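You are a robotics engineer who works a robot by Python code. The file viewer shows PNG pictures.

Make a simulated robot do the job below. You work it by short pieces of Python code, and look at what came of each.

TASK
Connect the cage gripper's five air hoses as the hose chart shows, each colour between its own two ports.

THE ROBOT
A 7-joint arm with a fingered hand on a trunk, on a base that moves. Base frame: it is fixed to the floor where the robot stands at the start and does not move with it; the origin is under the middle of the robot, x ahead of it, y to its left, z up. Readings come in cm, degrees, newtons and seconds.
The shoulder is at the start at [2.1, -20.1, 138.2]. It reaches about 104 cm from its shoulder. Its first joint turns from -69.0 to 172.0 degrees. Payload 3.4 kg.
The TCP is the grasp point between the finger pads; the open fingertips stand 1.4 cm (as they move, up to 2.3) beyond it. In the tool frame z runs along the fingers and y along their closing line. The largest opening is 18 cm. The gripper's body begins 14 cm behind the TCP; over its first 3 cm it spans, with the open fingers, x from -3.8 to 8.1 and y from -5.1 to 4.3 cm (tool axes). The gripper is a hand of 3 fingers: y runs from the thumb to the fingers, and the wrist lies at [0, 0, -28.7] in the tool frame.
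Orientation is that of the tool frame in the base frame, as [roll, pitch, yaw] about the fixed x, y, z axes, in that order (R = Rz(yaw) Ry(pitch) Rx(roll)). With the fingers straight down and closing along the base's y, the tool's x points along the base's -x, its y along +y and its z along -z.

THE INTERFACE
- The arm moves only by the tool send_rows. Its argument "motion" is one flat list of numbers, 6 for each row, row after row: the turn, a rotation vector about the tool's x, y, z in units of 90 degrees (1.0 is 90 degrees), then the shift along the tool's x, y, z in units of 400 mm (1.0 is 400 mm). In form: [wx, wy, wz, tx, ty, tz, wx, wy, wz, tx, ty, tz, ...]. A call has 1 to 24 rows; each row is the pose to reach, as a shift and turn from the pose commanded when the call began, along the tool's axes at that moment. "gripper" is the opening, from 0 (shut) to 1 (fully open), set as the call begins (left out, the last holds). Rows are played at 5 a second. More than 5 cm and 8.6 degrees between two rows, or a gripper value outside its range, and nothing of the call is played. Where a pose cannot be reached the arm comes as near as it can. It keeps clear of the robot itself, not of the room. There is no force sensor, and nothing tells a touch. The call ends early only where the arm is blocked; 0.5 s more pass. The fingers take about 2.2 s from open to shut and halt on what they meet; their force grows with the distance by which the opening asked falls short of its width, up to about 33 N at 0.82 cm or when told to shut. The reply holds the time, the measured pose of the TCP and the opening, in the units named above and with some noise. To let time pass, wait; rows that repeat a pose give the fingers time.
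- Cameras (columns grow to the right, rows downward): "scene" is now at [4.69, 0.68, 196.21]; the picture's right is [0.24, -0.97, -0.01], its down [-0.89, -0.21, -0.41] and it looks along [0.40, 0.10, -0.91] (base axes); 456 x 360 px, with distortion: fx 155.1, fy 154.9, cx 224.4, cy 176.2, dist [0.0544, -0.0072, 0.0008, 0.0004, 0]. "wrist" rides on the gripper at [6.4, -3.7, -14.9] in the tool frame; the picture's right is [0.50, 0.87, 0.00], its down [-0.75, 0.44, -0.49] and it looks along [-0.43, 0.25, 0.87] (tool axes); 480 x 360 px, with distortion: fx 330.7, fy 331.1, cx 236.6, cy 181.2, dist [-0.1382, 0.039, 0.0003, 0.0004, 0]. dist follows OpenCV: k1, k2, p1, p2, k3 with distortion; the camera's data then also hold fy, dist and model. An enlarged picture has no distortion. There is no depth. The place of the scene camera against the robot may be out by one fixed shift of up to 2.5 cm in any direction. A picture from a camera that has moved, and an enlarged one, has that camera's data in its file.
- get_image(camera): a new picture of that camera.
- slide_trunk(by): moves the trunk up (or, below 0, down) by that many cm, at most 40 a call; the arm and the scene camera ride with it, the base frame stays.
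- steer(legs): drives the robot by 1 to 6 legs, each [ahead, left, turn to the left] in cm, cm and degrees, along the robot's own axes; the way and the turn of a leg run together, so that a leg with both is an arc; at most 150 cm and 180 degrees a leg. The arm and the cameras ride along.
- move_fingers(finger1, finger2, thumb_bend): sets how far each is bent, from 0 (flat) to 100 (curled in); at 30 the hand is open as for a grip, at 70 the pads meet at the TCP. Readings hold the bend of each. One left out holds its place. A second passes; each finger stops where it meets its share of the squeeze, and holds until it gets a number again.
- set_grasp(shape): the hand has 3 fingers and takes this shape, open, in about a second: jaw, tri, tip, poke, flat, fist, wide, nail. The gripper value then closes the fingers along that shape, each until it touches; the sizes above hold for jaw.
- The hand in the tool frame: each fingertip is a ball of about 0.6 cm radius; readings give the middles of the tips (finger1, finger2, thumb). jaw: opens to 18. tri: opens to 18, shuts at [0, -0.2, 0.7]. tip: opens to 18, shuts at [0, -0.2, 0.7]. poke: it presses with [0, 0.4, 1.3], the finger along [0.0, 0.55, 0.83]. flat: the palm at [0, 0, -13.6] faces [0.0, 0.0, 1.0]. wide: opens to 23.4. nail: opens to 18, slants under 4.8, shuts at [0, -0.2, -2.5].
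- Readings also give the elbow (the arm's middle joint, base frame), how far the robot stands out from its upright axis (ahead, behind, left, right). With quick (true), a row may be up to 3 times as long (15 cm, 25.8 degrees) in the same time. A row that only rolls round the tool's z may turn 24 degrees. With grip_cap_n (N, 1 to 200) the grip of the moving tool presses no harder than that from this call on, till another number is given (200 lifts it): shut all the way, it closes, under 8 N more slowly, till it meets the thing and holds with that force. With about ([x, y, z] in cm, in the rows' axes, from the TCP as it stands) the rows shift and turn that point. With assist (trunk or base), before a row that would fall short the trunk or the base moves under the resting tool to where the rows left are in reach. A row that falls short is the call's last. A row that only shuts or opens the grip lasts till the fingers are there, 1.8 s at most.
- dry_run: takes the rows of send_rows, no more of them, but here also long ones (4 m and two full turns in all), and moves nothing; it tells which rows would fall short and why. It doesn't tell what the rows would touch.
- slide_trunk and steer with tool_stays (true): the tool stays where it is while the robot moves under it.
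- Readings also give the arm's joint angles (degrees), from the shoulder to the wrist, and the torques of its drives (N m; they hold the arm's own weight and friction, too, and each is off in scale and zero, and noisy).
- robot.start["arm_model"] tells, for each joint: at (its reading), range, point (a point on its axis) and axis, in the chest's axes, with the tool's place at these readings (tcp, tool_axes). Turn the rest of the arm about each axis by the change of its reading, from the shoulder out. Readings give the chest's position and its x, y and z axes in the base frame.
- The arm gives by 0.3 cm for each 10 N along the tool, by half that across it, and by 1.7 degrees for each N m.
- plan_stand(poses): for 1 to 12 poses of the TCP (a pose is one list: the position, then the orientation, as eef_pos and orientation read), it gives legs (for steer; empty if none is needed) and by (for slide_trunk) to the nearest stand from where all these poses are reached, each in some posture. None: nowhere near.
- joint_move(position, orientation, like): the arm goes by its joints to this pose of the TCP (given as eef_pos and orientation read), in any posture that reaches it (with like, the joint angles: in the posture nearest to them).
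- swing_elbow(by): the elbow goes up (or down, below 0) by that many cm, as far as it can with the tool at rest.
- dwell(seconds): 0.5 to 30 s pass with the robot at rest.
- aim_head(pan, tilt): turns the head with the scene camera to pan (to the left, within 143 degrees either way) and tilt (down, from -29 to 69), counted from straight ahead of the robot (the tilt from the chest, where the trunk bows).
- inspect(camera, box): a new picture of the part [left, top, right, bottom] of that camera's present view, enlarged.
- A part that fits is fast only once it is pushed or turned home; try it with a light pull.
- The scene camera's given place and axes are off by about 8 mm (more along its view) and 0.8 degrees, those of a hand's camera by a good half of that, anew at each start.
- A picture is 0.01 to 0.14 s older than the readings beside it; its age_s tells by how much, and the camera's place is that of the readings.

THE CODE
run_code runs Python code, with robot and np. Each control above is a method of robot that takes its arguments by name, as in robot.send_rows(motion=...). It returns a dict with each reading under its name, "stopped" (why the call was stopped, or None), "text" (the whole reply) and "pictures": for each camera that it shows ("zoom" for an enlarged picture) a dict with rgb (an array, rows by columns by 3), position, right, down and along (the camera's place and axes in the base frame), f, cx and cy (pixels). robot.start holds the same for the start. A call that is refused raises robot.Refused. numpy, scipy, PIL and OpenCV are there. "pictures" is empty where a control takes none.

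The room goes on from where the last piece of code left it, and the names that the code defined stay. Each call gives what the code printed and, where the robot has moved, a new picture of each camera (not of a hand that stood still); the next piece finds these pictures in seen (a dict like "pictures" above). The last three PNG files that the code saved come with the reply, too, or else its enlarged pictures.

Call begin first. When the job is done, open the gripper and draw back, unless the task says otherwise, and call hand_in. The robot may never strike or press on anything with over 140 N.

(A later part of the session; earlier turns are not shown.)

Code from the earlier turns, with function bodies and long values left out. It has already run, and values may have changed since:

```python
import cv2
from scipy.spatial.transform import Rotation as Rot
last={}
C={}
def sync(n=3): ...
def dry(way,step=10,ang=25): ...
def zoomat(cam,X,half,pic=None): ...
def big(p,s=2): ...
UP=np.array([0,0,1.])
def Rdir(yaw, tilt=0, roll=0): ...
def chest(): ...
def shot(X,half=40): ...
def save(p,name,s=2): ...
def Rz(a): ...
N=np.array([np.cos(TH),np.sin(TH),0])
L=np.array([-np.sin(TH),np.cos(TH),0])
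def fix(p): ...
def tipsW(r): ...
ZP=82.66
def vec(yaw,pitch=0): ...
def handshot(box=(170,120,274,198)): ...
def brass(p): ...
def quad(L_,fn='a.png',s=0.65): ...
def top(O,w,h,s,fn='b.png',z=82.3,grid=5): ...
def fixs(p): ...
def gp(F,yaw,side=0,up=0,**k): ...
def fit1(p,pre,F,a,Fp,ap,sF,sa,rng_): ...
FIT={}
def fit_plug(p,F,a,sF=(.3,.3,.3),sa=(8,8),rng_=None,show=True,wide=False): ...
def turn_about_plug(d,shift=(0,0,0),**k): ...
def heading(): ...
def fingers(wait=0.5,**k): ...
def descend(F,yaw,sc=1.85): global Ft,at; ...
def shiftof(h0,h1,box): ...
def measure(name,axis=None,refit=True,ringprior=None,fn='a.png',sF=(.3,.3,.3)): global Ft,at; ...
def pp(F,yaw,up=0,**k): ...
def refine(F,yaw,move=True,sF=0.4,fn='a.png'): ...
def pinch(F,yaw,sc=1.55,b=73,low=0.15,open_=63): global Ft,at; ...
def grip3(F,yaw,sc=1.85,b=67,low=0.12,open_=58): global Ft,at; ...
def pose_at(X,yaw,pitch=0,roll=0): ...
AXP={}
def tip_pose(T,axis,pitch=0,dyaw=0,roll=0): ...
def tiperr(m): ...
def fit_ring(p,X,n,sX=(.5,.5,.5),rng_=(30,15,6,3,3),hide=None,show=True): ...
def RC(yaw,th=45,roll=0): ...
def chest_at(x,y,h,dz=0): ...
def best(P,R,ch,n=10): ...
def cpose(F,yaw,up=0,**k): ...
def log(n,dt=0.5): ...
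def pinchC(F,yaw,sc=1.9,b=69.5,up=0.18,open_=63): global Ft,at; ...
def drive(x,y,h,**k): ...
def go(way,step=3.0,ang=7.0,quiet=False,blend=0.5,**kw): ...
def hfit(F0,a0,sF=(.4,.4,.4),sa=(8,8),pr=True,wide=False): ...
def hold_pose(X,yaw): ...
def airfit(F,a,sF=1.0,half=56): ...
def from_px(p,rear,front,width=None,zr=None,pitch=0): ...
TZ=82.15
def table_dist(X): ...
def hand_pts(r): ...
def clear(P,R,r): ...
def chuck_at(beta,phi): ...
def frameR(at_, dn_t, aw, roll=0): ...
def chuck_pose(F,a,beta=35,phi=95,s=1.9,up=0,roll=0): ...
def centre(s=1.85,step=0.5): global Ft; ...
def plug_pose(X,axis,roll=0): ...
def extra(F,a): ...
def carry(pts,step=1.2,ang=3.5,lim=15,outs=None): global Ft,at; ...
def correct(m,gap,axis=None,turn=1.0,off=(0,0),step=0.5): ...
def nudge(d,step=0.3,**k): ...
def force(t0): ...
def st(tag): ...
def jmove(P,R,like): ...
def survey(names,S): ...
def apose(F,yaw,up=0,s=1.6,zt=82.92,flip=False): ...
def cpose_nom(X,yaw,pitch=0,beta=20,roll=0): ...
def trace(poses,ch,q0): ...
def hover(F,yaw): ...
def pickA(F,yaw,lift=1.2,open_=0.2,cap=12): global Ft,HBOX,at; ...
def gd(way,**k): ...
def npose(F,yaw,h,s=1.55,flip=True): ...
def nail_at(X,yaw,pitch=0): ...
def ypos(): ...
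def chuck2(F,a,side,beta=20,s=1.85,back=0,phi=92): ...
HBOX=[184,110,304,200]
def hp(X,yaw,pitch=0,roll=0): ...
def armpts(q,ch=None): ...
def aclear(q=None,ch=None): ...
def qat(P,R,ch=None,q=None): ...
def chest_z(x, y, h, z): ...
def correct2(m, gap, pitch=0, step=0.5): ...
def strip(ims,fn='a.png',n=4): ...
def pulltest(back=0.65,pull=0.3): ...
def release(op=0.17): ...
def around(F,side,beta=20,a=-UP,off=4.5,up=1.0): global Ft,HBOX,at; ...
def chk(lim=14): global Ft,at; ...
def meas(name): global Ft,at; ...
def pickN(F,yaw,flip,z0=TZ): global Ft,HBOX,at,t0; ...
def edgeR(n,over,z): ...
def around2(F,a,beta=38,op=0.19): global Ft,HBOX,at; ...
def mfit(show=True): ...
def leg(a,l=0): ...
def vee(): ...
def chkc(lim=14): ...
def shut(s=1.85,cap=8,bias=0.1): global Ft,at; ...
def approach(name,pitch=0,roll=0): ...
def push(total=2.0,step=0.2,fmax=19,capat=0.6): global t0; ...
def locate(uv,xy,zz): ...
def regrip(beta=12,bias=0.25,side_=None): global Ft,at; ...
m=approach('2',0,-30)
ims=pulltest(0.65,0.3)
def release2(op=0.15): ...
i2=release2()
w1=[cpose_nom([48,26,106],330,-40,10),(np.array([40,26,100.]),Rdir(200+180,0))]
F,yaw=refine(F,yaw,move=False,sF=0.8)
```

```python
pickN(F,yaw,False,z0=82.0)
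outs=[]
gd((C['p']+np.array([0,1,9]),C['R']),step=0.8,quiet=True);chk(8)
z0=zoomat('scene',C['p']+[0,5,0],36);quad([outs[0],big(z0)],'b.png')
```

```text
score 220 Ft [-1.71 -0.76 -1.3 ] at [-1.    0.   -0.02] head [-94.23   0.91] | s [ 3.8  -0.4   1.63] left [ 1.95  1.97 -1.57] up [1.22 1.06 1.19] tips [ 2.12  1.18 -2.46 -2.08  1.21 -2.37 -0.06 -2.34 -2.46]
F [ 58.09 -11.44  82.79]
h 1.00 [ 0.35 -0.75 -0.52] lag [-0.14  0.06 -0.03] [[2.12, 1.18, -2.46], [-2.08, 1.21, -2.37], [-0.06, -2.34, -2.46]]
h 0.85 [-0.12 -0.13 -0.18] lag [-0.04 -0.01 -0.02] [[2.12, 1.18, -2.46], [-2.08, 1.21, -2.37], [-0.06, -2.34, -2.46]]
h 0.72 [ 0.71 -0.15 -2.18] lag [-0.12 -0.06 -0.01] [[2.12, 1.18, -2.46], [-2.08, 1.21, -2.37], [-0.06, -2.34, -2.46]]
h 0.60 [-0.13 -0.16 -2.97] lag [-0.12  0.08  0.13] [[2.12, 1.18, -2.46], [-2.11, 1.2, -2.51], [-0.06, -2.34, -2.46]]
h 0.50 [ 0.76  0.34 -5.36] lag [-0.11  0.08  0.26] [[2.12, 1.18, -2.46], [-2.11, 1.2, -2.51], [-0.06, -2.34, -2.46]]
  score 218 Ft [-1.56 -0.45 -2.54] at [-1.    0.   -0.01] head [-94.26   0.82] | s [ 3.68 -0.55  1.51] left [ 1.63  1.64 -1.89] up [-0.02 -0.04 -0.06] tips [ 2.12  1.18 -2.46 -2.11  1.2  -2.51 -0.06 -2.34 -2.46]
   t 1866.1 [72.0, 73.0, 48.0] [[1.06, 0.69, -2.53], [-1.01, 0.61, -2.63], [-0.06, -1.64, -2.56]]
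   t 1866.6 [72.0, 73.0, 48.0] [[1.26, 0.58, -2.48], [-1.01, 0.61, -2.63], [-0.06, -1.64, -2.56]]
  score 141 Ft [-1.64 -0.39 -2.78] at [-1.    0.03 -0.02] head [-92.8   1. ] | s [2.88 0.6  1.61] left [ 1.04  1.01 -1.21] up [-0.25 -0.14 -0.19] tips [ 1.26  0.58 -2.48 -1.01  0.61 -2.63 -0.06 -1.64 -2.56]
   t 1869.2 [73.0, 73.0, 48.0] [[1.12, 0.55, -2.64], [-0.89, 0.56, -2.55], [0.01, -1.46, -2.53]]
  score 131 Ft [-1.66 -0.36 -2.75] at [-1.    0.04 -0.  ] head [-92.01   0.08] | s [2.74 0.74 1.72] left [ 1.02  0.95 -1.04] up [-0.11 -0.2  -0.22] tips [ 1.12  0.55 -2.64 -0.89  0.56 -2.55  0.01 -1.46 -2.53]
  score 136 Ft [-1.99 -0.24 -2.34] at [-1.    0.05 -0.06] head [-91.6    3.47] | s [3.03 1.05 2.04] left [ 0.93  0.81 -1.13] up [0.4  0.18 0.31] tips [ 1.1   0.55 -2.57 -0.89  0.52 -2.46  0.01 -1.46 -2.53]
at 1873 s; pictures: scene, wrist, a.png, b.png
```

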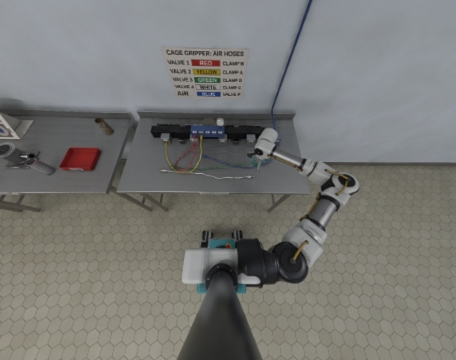

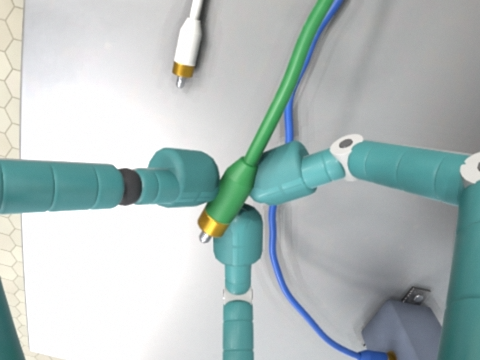

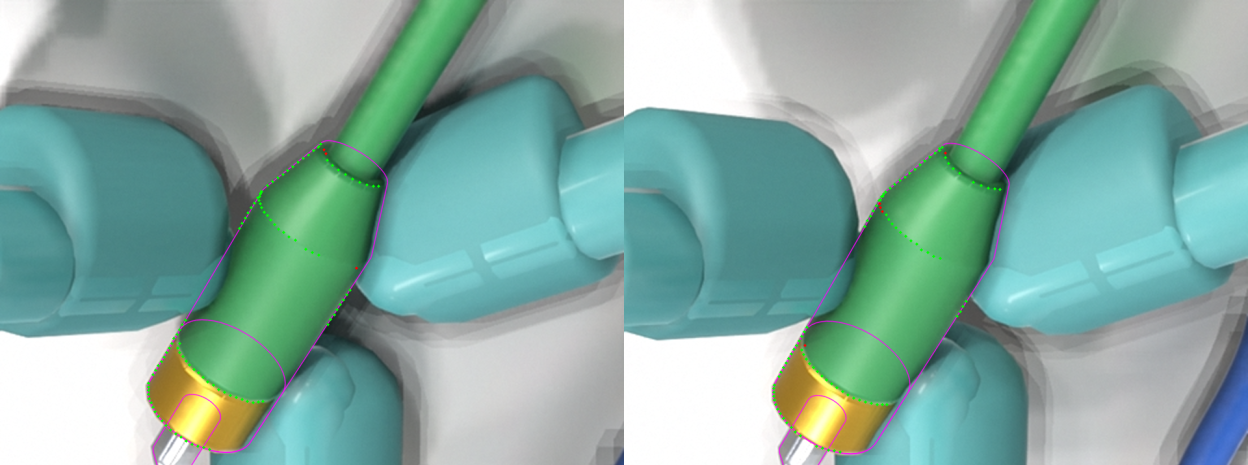

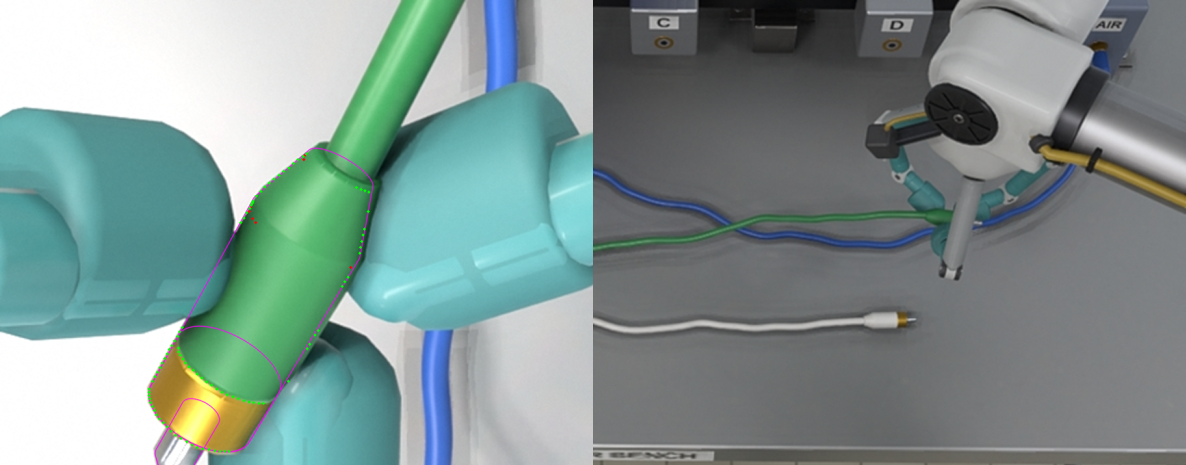

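```python
outs=[]
Ft=np.array([-1.66,-0.36,-2.75]);at=np.array([-1,0.04,0.]);at/=np.linalg.norm(at)
gd([hold_pose([58.3,-14,85.5],-92),hold_pose([58.8,-28,85],-90)],step=0.8,quiet=True);chk(10)
gd([hold_pose([59.5,-43.8,84.6],-88)],step=0.8,quiet=True)
gd([hold_pose([59.5,-43.8,83.15],-88)],step=0.5,quiet=True);print(tipsW(last)[:,2])
robot.send_rows(motion=[0]*6,gripper=0.2);robot.dwell(seconds=1)
gd((C['p']+UP*12,C['R']),step=1.5,quiet=True)
zz=top([62,5],110,60,9)
```

```text
score 131 Ft [-1.73 -0.38 -2.76] at [-1.    0.02 -0.04] head [-91.36   2.24] | s [2.7  0.7  1.76] left [ 1.01  0.87 -1.06] up [-0.04 -0.16 -0.17] tips [ 0.99  0.59 -2.62 -1.02  0.48 -2.58  0.01 -1.46 -2.53]
[83.14 83.1  83.05]
at 1891 s; pictures: scene, wrist, b.png
```

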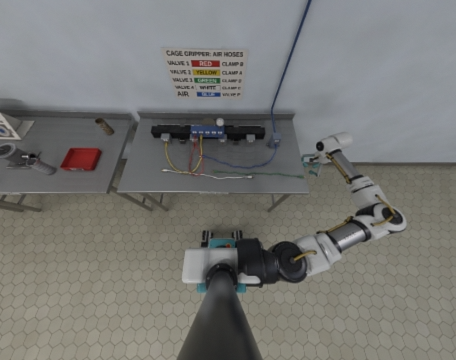

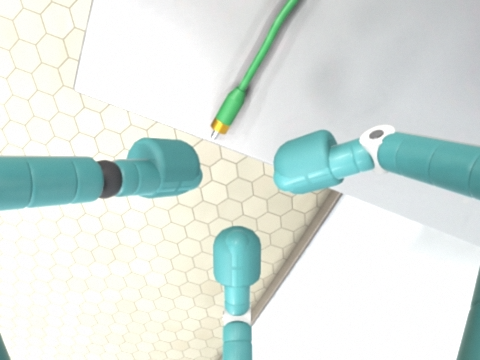

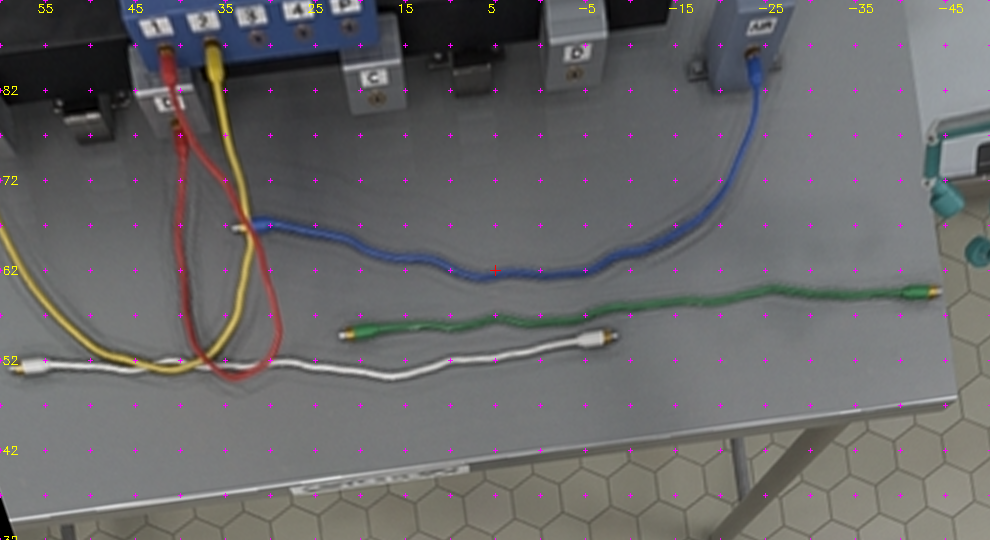

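```python
F=np.array([54.6,20.5,ZP]);yaw=100
P,R=npose(F,yaw,TZ+16,flip=False)
w1=[(np.array([56,-20,98.]),Rdir(170+180,0))];w2=[(P,R)]
t=trace([(C['p'],C['R'])]+w1+w2,chest(),last['joint angles']);print(t)
gd(w1);gd(w2);gd(npose(F,yaw,TZ+8,flip=False));print(aclear())
F,yaw=refine(F,yaw,move=False,sF=0.8,fn='c.png')
if FIT['score']>150: pickN(F,yaw,False,z0=82.0)
```

```text
(24, [[83, 73, -85, 88, 87, -86, 22], [94, 65, -90, 113, 91, -91, -24], [96, 16, -97, 96, 93, -84, -103]])
at [56.12, -19.94, 97.92] err [ 0.12  0.06 -0.08] [-0.13 -0.18  0.1 ] w 3.55 q [93.1, 64.5, -88.2, 114.0, 91.3, -92.6, -22.5]
at [54.24, 18.93, 95.69] err [-0.09  0.05  0.04] [-0.38  0.44  0.1 ] w 3.55 q [90.3, 16.1, -88.8, 95.7, 88.8, -91.3, -102.4]
at [54.2, 19.04, 87.77] err [-0.13  0.16  0.12] [-0.2  -0.03  0.  ] w 3.55 q [85.3, 15.8, -93.8, 95.1, 82.8, -85.2, -102.1]
29.5
fit: n 142 inl 92 score 100 sd [0.01 0.01 0.02] [0.18 0.42]
F [54.04 20.87 82.65] yaw 100.7 change [-0.56  0.37 -0.01] 0.7
at 1899 s; pictures: scene, wrist, c.png
```

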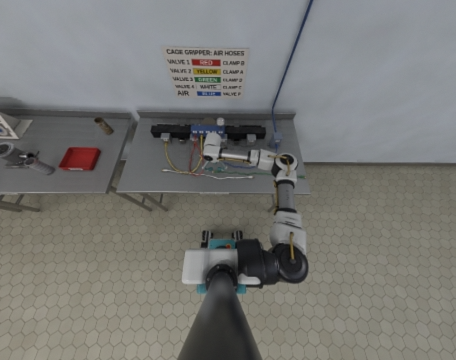

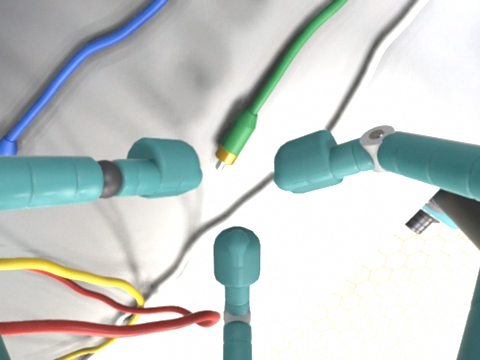

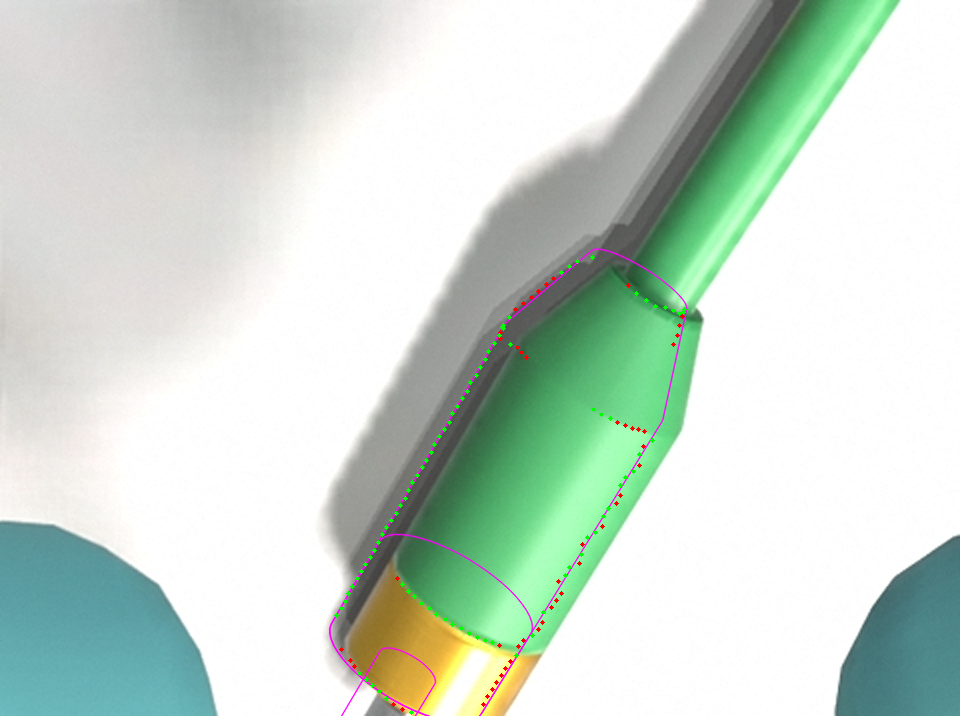

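```python
v=fix(shot(F-vec(yaw)*1.5,56))
F1,a1,o=fit_plug(v,F+np.array([-0.15,0.03,0]),vec(yaw),sF=(.1,.1,.02),sa=(3,.5));print(F1,a1)
if FIT['score']>120: F=F1;yaw=np.degrees(np.arctan2(a1[1],a1[0]))
else: F=F+np.array([-0.15,0.03,0])
pickN(F,yaw,False,z0=82.0)
```

```text
fit: n 181 inl 168 score 209 sd [0.01 0.01 0.02] [0.14 0.34]
[53.89 20.87 82.68] [-0.18  0.98  0.01]
  score 216 Ft [-1.39 -0.39 -1.17] at [-1.    0.01 -0.02] head [100.83   1.57] | s [ 3.48 -0.79  1.35] left [ 1.59  1.55 -2.02] up [1.49 1.35 1.33] tips [ 2.14  1.16 -2.57 -2.13  1.17 -2.53 -0.03 -2.42 -2.47]
F [53.73 20.72 82.68]
h 1.00 [ 0.23 -0.07 -0.87] lag [-0.07 -0.08 -0.03] [[2.14, 1.16, -2.57], [-2.13, 1.17, -2.53], [-0.03, -2.42, -2.47]]
h 0.85 [ 0.12 -0.05 -0.8 ] lag [-0.15 -0.04 -0.01] [[2.14, 1.16, -2.57], [-2.13, 1.17, -2.53], [-0.03, -2.42, -2.47]]
h 0.72 [-0.05  0.42 -1.26] lag [ 0.   -0.05  0.02] [[2.14, 1.16, -2.57], [-2.13, 1.17, -2.53], [-0.03, -2.42, -2.47]]
h 0.60 [-0.95 -0.76 -3.15] lag [-0.08 -0.03  0.13] [[2.14, 1.16, -2.57], [-2.13, 1.17, -2.53], [-0.03, -2.42, -2.47]]
  score 224 Ft [-1.63 -0.6  -2.47] at [-1.    0.   -0.04] head [100.37   2.15] | s [ 3.76 -0.51  1.6 ] left [ 1.76  1.76 -1.82] up [0.24 0.04 0.06] tips [ 2.14  1.16 -2.57 -2.13  1.17 -2.53 -0.03 -2.42 -2.47]
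   t 1908.7 [72.0, 73.0, 48.0] [[1.22, 0.8, -2.53], [-1.13, 0.79, -2.6], [0.03, -1.52, -2.62]]
   t 1909.2 [72.0, 72.0, 48.0] [[1.19, 0.64, -2.47], [-1.13, 0.79, -2.6], [0.03, -1.52, -2.62]]
  score 149 Ft [-1.74 -0.34 -2.72] at [-1.    0.   -0.08] head [100.58   4.81] | s [2.93 0.61 1.77] left [ 0.99  1.14 -1.17] up [ 0.   -0.06  0.05] tips [ 1.19  0.64 -2.47 -1.13  0.79 -2.6   0.03 -1.52 -2.62]
   t 1911.7 [73.0, 73.0, 48.0] [[1.18, 0.7, -2.61], [-0.89, 0.61, -2.56], [-0.03, -1.54, -2.62]]
  score 139 Ft [-1.7  -0.4  -2.77] at [-1.    0.   -0.06] head [100.62   3.45] | s [2.88 0.82 1.68] left [ 1.11  1.01 -1.14] up [ 0.02 -0.16 -0.05] tips [ 1.18  0.7  -2.61 -0.89  0.61 -2.56 -0.03 -1.54 -2.62]
at 1912 s; pictures: scene, wrist, a.png
```

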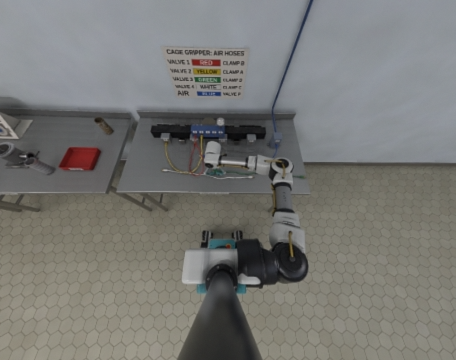

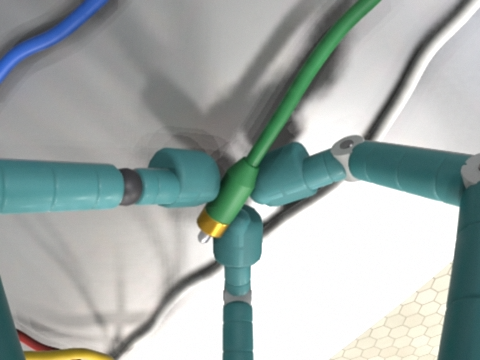

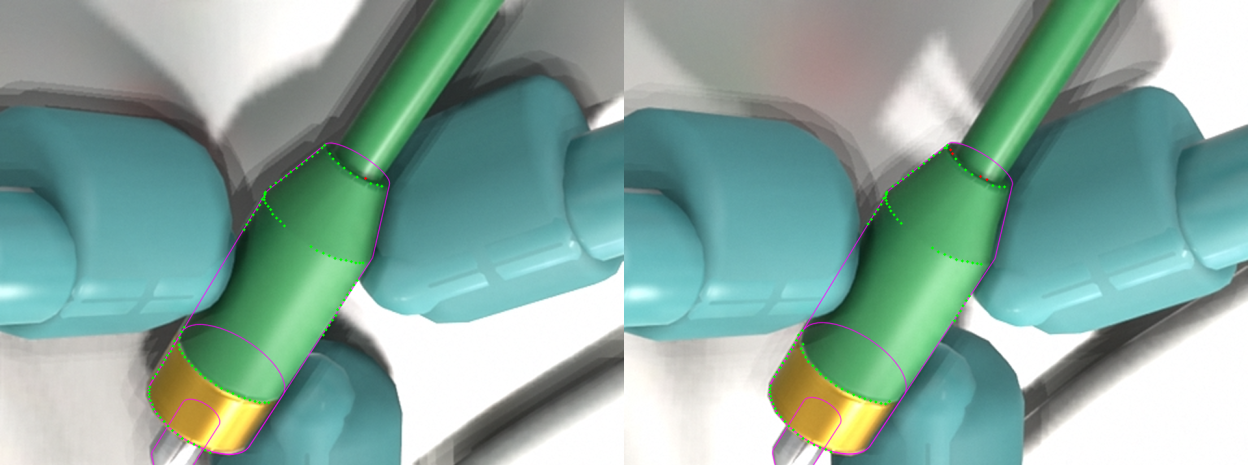

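```python
import inspect as ins, types
r=robot.get_image(camera='scene'); 
from PIL import Image
Image.fromarray(r['pictures']['scene']['rgb']).resize((1368,1080),Image.LANCZOS).save('a.png')
r=robot.get_image(camera='wrist'); 
Image.fromarray(r['pictures']['wrist']['rgb']).resize((960,720),Image.LANCZOS).save('c.png')
print(C)
```

```text
{'p': array([53.39, 19.1 , 81.69]), 'R': array([[ 0.18, -0.98, -0.  ],
       [-0.98, -0.18,  0.  ],
       [-0.  ,  0.  , -1.  ]])}
at 1912 s; pictures: a.png, c.png
```

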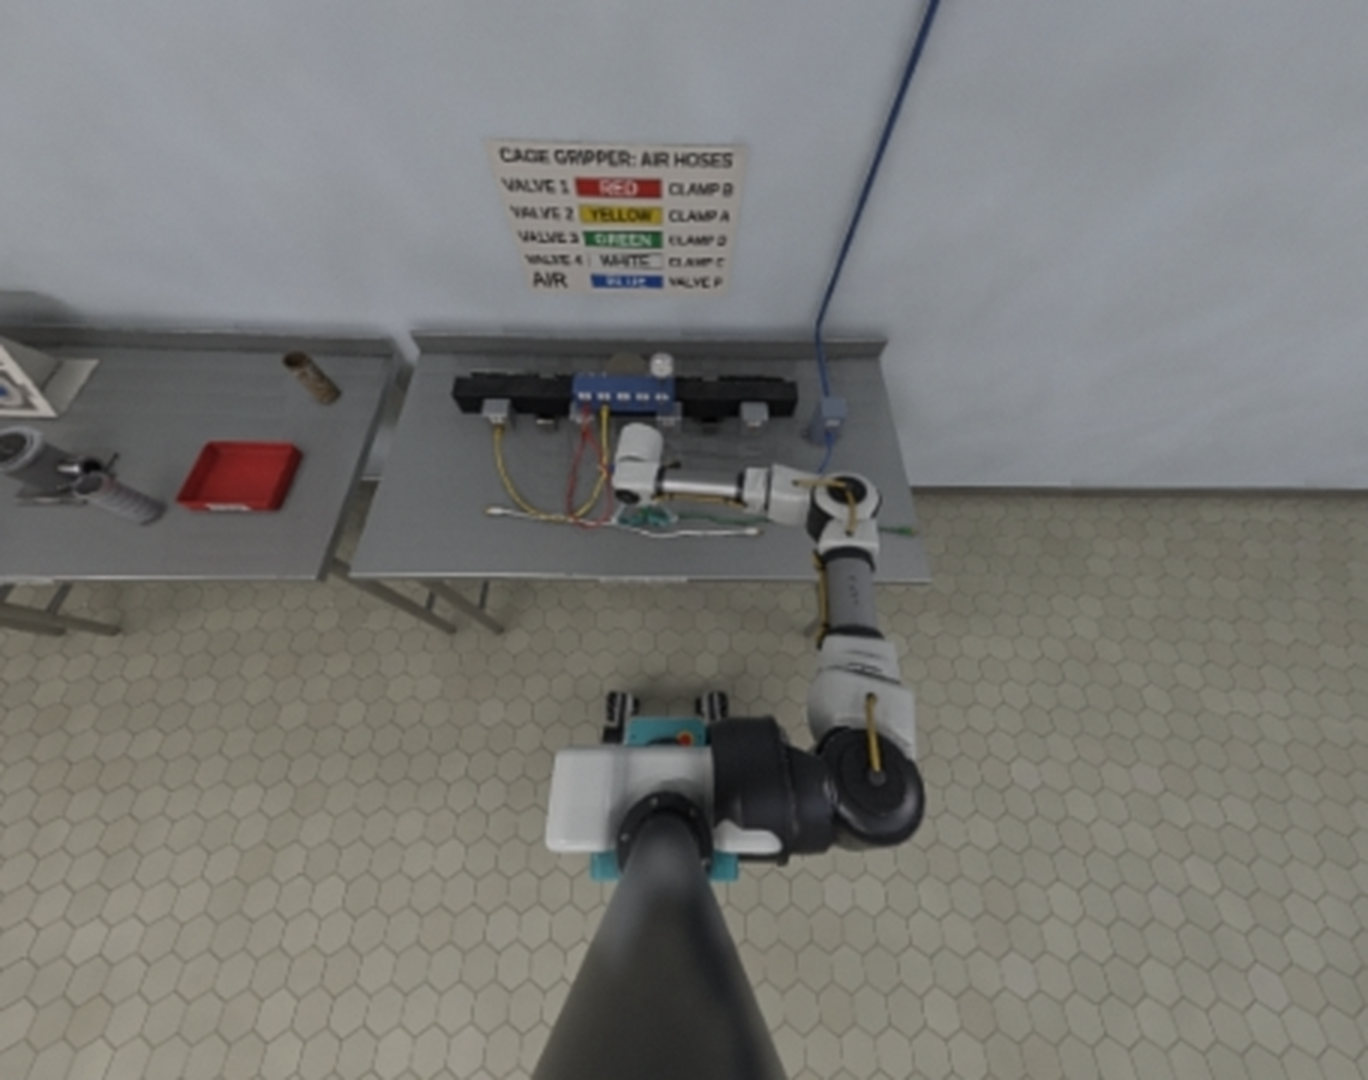

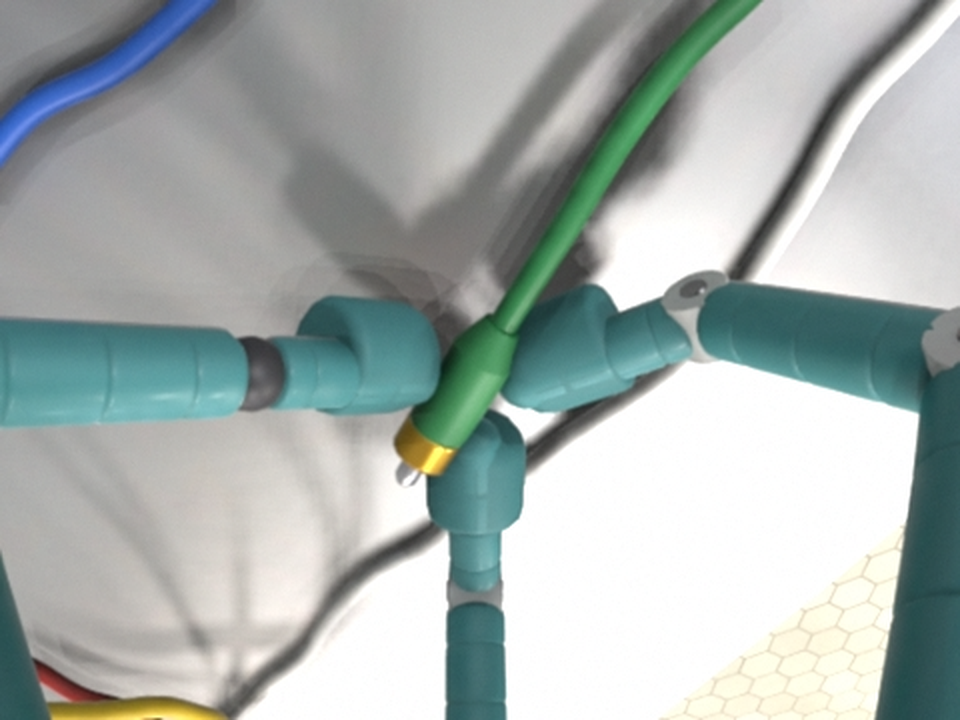

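```python
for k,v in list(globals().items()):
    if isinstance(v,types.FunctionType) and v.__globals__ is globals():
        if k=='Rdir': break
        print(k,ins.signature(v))
np.set_printoptions(precision=2,suppress=True)
print('Ft',Ft,'at',at)
print(Rdir(0,0)); print(Rdir(100,0)); print(hold_pose(np.array([53.7,20.7,84.]),100)); print(edgeR(14,8.6,81.9), edgeR(14,0,82), edgeR(0,0,82))
import dis
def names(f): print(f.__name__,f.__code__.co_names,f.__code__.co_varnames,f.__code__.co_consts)
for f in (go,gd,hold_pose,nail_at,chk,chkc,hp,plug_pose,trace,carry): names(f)
```

```text
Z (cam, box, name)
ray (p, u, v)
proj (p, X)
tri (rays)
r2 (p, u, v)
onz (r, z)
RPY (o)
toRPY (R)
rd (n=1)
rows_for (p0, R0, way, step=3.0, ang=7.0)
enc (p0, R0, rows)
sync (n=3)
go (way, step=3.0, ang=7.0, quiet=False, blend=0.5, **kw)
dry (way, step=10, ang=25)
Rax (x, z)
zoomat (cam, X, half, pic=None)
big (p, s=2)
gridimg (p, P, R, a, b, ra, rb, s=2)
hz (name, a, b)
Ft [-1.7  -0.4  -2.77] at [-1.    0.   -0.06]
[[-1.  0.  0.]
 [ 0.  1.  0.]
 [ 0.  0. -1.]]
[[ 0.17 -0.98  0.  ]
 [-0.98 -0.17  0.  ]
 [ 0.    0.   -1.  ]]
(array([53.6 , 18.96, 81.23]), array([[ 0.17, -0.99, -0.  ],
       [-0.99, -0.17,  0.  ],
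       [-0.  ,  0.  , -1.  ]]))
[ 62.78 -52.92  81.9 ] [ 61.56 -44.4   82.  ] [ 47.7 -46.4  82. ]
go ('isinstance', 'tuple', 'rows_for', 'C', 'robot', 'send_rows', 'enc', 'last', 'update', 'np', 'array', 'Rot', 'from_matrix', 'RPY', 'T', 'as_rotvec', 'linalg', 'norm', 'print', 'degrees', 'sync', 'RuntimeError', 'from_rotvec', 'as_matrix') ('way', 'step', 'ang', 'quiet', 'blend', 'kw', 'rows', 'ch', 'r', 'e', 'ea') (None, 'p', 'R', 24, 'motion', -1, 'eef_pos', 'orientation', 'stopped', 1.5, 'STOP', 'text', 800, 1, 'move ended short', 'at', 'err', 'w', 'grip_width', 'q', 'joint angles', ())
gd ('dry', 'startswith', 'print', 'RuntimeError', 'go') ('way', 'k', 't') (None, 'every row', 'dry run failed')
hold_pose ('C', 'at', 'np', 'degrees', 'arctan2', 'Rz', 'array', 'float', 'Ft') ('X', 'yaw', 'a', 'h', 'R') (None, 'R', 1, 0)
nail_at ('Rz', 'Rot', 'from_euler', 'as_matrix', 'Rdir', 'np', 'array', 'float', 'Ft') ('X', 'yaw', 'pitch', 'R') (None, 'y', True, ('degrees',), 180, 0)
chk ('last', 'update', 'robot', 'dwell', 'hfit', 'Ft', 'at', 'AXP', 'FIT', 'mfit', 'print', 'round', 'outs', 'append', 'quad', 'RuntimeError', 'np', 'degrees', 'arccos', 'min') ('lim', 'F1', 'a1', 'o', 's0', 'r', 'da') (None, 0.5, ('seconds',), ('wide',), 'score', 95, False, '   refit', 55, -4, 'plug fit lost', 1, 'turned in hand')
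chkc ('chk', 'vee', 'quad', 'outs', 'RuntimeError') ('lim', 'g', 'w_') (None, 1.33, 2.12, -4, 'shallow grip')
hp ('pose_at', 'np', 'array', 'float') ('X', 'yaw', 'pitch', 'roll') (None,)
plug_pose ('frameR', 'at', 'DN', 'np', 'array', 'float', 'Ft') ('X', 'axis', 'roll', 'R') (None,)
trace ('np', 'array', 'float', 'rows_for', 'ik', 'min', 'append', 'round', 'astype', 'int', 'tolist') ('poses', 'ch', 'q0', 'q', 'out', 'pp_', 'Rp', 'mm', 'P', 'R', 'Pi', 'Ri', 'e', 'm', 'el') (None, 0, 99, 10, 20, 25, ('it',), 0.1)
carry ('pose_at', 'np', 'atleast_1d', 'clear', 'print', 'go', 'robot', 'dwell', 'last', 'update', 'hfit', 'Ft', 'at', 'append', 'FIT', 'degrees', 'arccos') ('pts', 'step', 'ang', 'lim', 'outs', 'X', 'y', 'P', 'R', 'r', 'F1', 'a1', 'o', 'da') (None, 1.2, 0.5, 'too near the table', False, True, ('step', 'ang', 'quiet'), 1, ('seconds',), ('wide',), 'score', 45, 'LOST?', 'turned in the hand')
at 1912 s; pictures: none, as the robot has not moved
```

```python
def nf(X,yaw,pitch=0):
    R=Rz(yaw)@Rot.from_euler('y',-pitch,degrees=True).as_matrix()@Rdir(0,0)
    return (np.array(X,float)-R@Ft,R)
print(C['p']+C['R']@Ft)
outs=[]
gd([nf([53.5,19.5,88],98,0)],step=1.2,ang=4)
gd([nf([53.3,17,96],90,5)],step=1.5,ang=4)
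chk(); quad(outs[-1:])
top([58,10],130,70,8)
```

```text
[53.48 20.84 84.45]
at [53.33, 17.7, 85.33] err [-0.01 -0.06  0.1 ] [ 0.41 -0.04  0.1 ] w 1.63 q [83.1, 18.0, -95.0, 97.8, 80.2, -83.3, -99.4]
at [52.94, 15.6, 93.04] err [ 0.04  0.05 -0.06] [-0.1 -0.   0.1] w 1.65 q [87.4, 25.0, -89.2, 105.8, 85.5, -85.4, -91.2]
  score 136 Ft [-1.71 -0.41 -2.76] at [-1.    0.   -0.06] head [90.24  8.58] | s [2.89 0.7  1.69] left [ 1.12  0.91 -1.12] up [ 0.03 -0.18 -0.04] tips [ 1.18  0.7  -2.61 -1.02  0.5  -2.54 -0.03 -1.54 -2.62]
at 1916 s; pictures: scene, wrist, a.png, b.png
```

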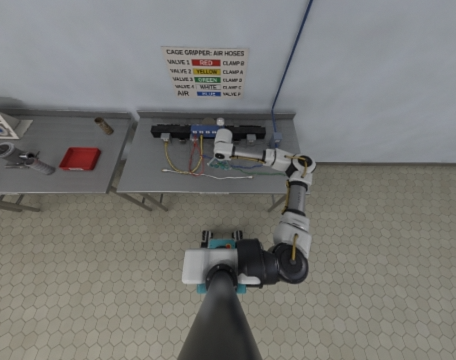

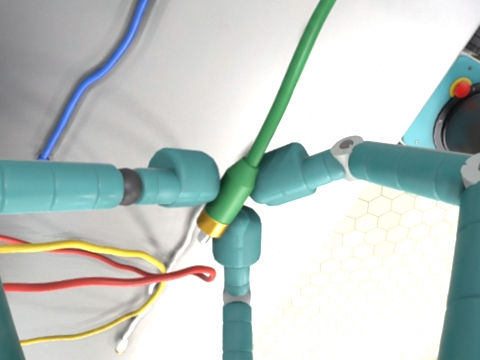

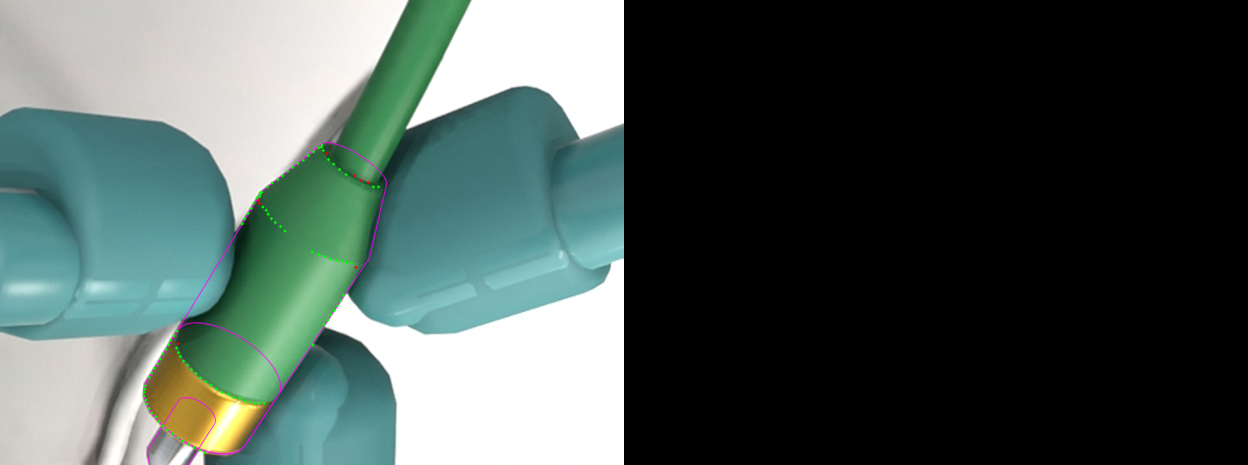

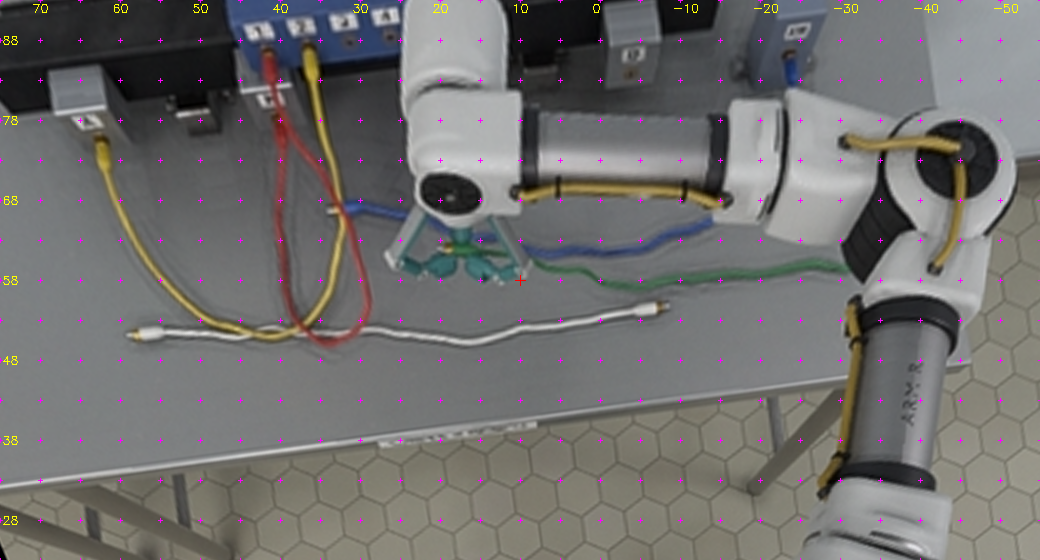

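```python
gd([nf([53,16,110],70,20)],step=1.5,ang=4); chk()
gd([nf([53,16,122],40,35)],step=1.5,ang=4); chk()
quad(outs[-2:]); top([58,10],130,70,8)
```

```text
at [52.4, 15.38, 107.06] err [ 0.01 -0.14  0.24] [-0.16  0.16  0.03] w 1.65 q [92.6, 34.9, -77.8, 118.0, 89.1, -82.5, -68.4]
  score 139 Ft [-1.69 -0.41 -2.79] at [-1.    0.01 -0.06] head [70.55 23.41] | s [2.73 0.67 1.68] left [ 1.06  0.92 -1.11] up [-0.03 -0.21 -0.06] tips [ 1.04  0.62 -2.6  -1.02  0.5  -2.54 -0.03 -1.54 -2.62]
at [52.89, 16.59, 118.62] err [-0.01  0.14 -0.13] [ 0.07 -0.21 -0.06] w 1.69 q [101.1, 35.3, -74.5, 128.1, 77.5, -85.1, -28.1]
  score 144 Ft [-1.65 -0.38 -2.87] at [-1.    0.01 -0.07] head [41.01 38.9 ] | s [2.69 0.62 1.65] left [ 1.04  1.06 -1.13] up [-0.1  -0.26 -0.12] tips [ 1.04  0.62 -2.6  -1.04  0.67 -2.58 -0.03 -1.54 -2.62]
at 1922 s; pictures: scene, wrist, a.png, b.png
```

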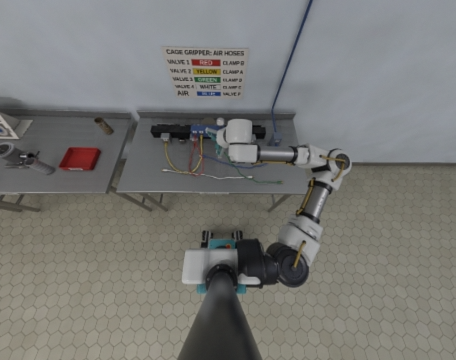

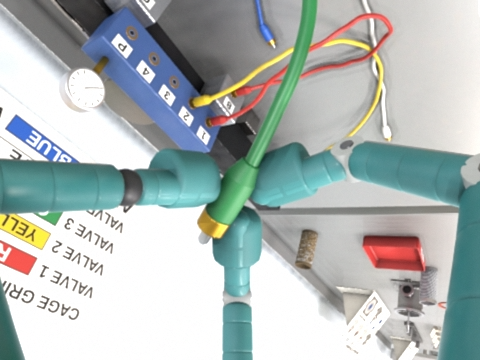

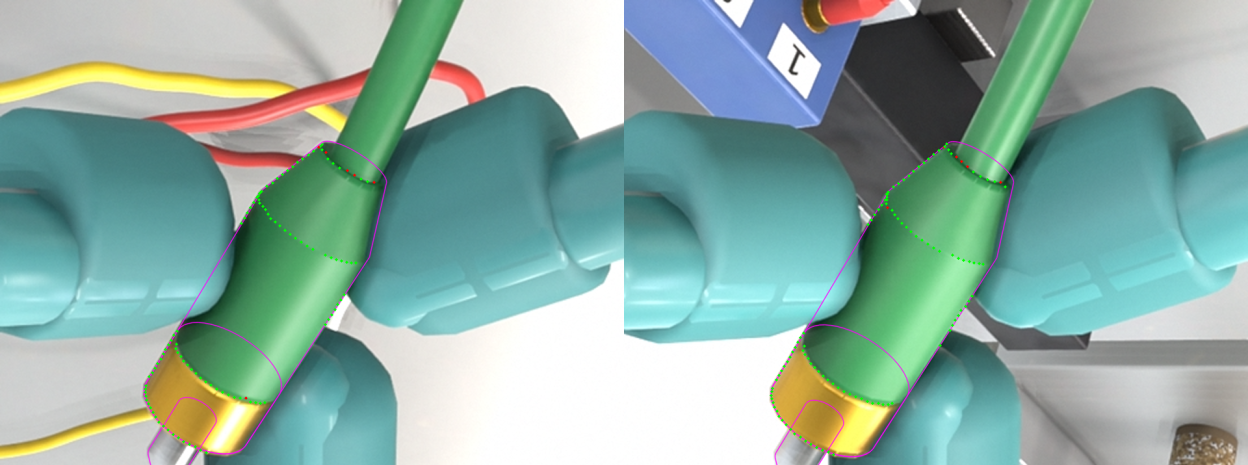

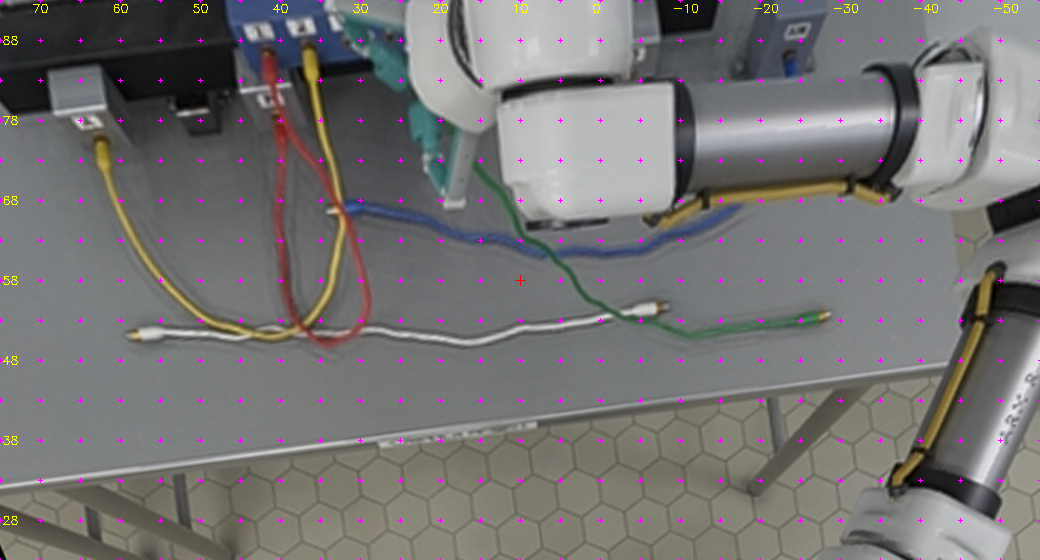

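```python
gd([nf([54,16,130],15,52)],step=1.5,ang=4); chk()
r=robot.slide_trunk(by=12); last.update(r); print(r['stopped']); sync(); print(C['p']+C['R']@Ft, last['joint angles'])
chk()
print(dry([nf([55,17,150],9,55)]))
quad(outs[-2:]); top([58,10],130,70,8)
```

```text
at [55.1, 16.66, 126.88] err [ 0.   -0.03 -0.05] [ 0.02 -0.31  0.02] w 1.68 q [108.2, 27.3, -79.4, 130.3, 60.3, -99.2, 1.7]
  score 139 Ft [-1.69 -0.4  -2.83] at [-1.    0.01 -0.07] head [16.03 56.39] | s [2.73 0.73 1.68] left [ 1.05  0.91 -1.13] up [-0.05 -0.16 -0.07] tips [ 1.04  0.62 -2.6  -0.97  0.51 -2.63 -0.03 -1.54 -2.62]
None
[ 53.88  15.97 141.91] [96.9, 24.0, -70.3, 128.4, 54.9, -106.7, -4.5]
  score 136 Ft [-1.7  -0.42 -2.85] at [-1.   -0.   -0.08] head [14.87 56.93] | s [2.76 0.75 1.68] left [ 1.03  0.92 -1.13] up [-0.03 -0.16 -0.1 ] tips [ 1.04  0.62 -2.6  -0.97  0.51 -2.63 -0.03 -1.54 -2.62]
every row is in reach
fingertips at the last pose, as now bent (base frame): [[53.5, 17.8, 147.7], [54.7, 17.9, 149.3], [54.4, 15.8, 148.5]]
at 1930 s; pictures: scene, wrist, a.png, b.png
```

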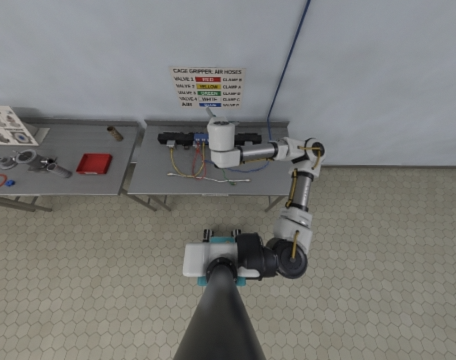

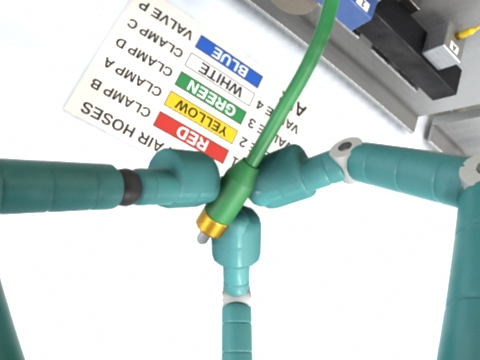

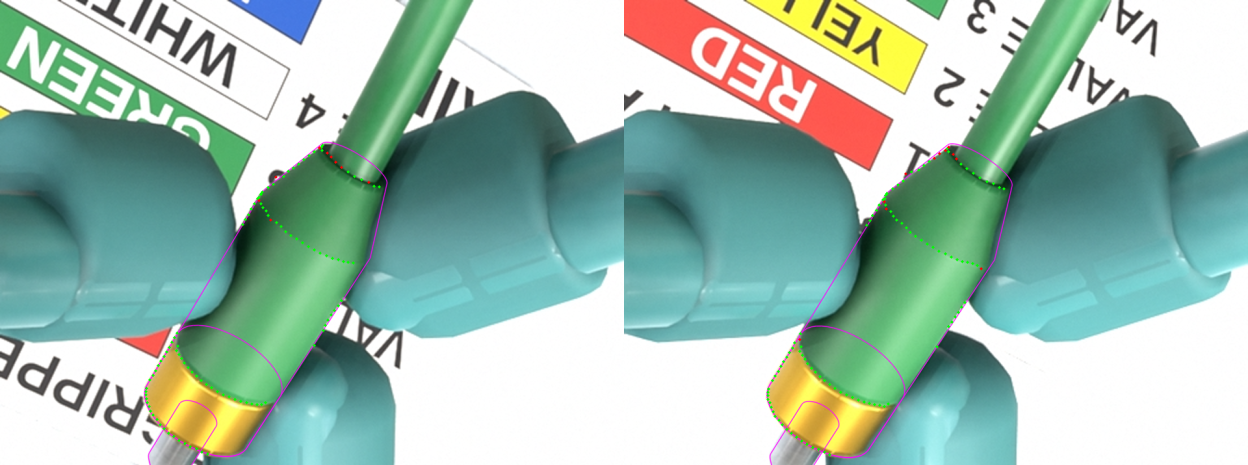

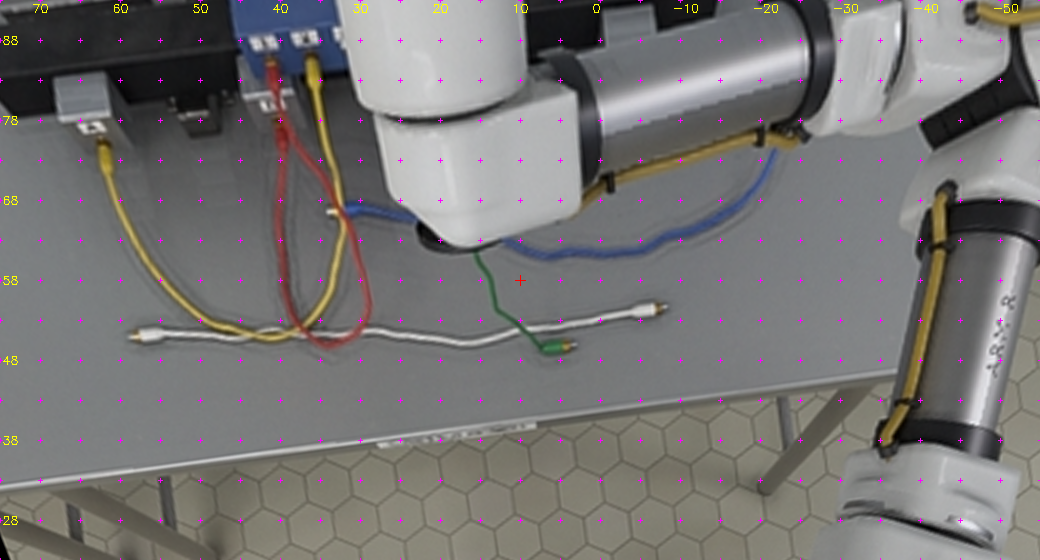

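```python
p=zoomat('scene',np.array([51,8,85.]),22); save(p,'a.png',2)
```

```text
at 1930 s; pictures: a.png
```

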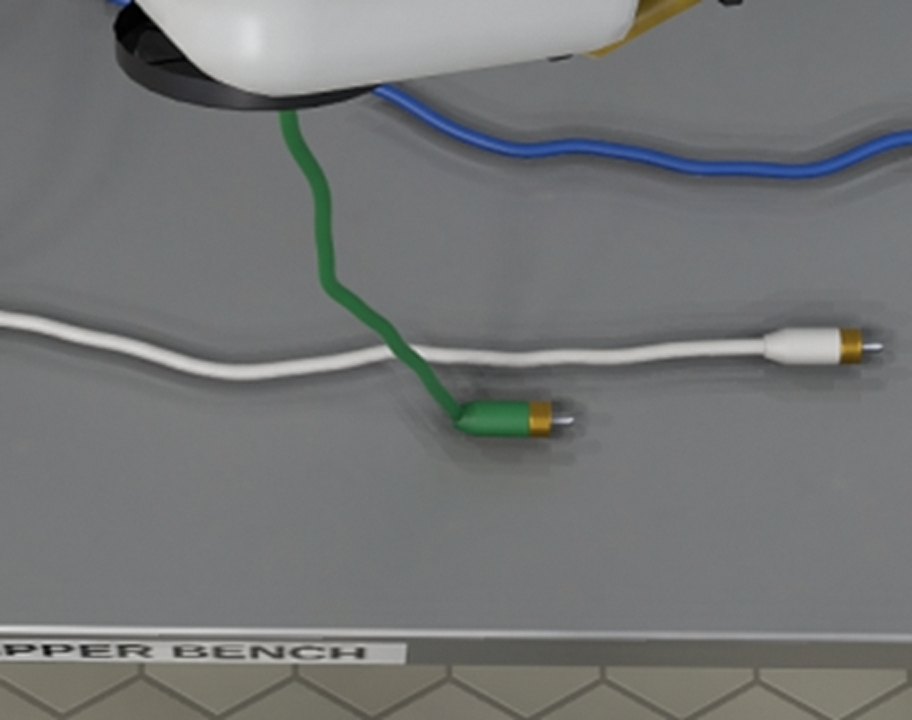

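```python
E=edgeR(16,0,82); print(E,L)
def arcp(a,r=56): return E+r*(np.cos(np.radians(a))*L+np.sin(np.radians(a))*UP)
way=[nf([54,15,153],15,58),nf([58,-15,153],15,60),nf([64.5,-50,153],20,60),nf([64.5,-50,139],20,60),nf(arcp(80),35,58),nf(arcp(60),55,48),nf(arcp(40),75,35),nf(arcp(20,57),90,18),nf(arcp(6,58),98,4)]
for w in way: print(w[0]+w[1]@Ft)
print(trace(way,chest(),last['joint angles']))
```

```text
[ 63.54 -44.12  82.  ] [-0.14  0.99  0.  ]
[ 54.  15. 153.]
[ 58. -15. 153.]
[ 64.5 -50.  153. ]
[ 64.5 -50.  139. ]
[ 62.15 -34.49 137.15]
[ 59.54 -16.4  130.5 ]
[ 57.42  -1.66 118.  ]
[ 55.9   8.9 101.5]
[55.31 12.97 88.06]
(11, [[126, 31, -86, 124, 70, -88, -2], [113, 73, -71, 131, 75, -79, -37], [101, 82, -54, 81, 97, -77, -101], [85, 95, -62, 93, 106, -54, -105], [85, 95, -63, 109, 110, -53, -104], [78, 83, -60, 119, 107, -59, -101], [72, 62, -64, 118, 95, -68, -104], [71, 41, -82, 107, 80, -73, -108], [67, 25, -93, 91, 70, -74, -111]])
at 1930 s; pictures: none, as the robot has not moved
```

```python
gd([way[0]],step=1.2,ang=4); chk()
p1=zoomat('scene',np.array([52,12,88.]),30)
gd(way[1:3],step=1.5,ang=4); robot.dwell(seconds=2); chk()
p2=zoomat('scene',np.array([62,-48,92.]),40)
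quad([Image.fromarray(p1['rgb']),Image.fromarray(p2['rgb'])],s=1.3)
```

```text
at [55.47, 15.63, 150.0] err [ 0.12 -0.16 -0.05] [-0.18  0.06 -0.15] w 1.66 q [112.8, 26.7, -72.8, 123.2, 63.3, -100.6, -6.0]
  score 138 Ft [-1.72 -0.39 -2.84] at [-0.99  0.   -0.1 ] head [15.66 63.9 ] | s [2.77 0.77 1.71] left [ 1.02  0.9  -1.15] up [ 0.03 -0.14 -0.03] tips [ 1.04  0.62 -2.6  -0.97  0.51 -2.63 -0.03 -1.54 -2.62]
at [65.76, -49.02, 150.35] err [-0.12  0.04  0.25] [-0.24  0.23 -0.16] w 1.67 q [102.1, 82.4, -54.6, 83.9, 95.7, -78.0, -98.5]
  score 138 Ft [-1.65 -0.36 -2.95] at [-0.99  0.02 -0.11] head [23.46 66.11] | s [2.69 0.69 1.71] left [ 1.04  0.96 -1.14] up [-0.12 -0.44  0.03] tips [ 1.04  0.62 -2.6  -0.98  0.61 -2.49  0.02 -1.54 -2.73]
Traceback (most recent call last):
  File "code206", line 5, in <module>
    quad([Image.fromarray(p1['rgb']),Image.fromarray(p2['rgb'])],s=1.3)
    ~~~~^^^^^^^^^^^^^^^^^^^^^^^^^^^^^^^^^^^^^^^^^^^^^^^^^^^^^^^^^^^^^^^
  File "code34", line 14, in quad
    L_=[cv2.resize(i,None,fx=s,fy=s,interpolation=cv2.INTER_AREA) for i in L_];h=min(i.shape[0] for i in L_);w=min(i.shape[1] for i in L_);L_=[i[:h,:w] for i in L_]
        ~~~~~~~~~~^^^^^^^^^^^^^^^^^^^^^^^^^^^^^^^^^^^^^^^^^^^^^^^
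cv2.error: OpenCV(4.12.0) :-1: error: (-5:Bad argument) in function 'resize'
> Overload resolution failed:
>  - src is not a numpy array, neither a scalar
>  - Expected Ptr<cv::UMat> for argument 'src'
at 1949 s; pictures: scene, wrist, 2515_zoom.png, 2521_zoom.png, 2523_zoom.png
```

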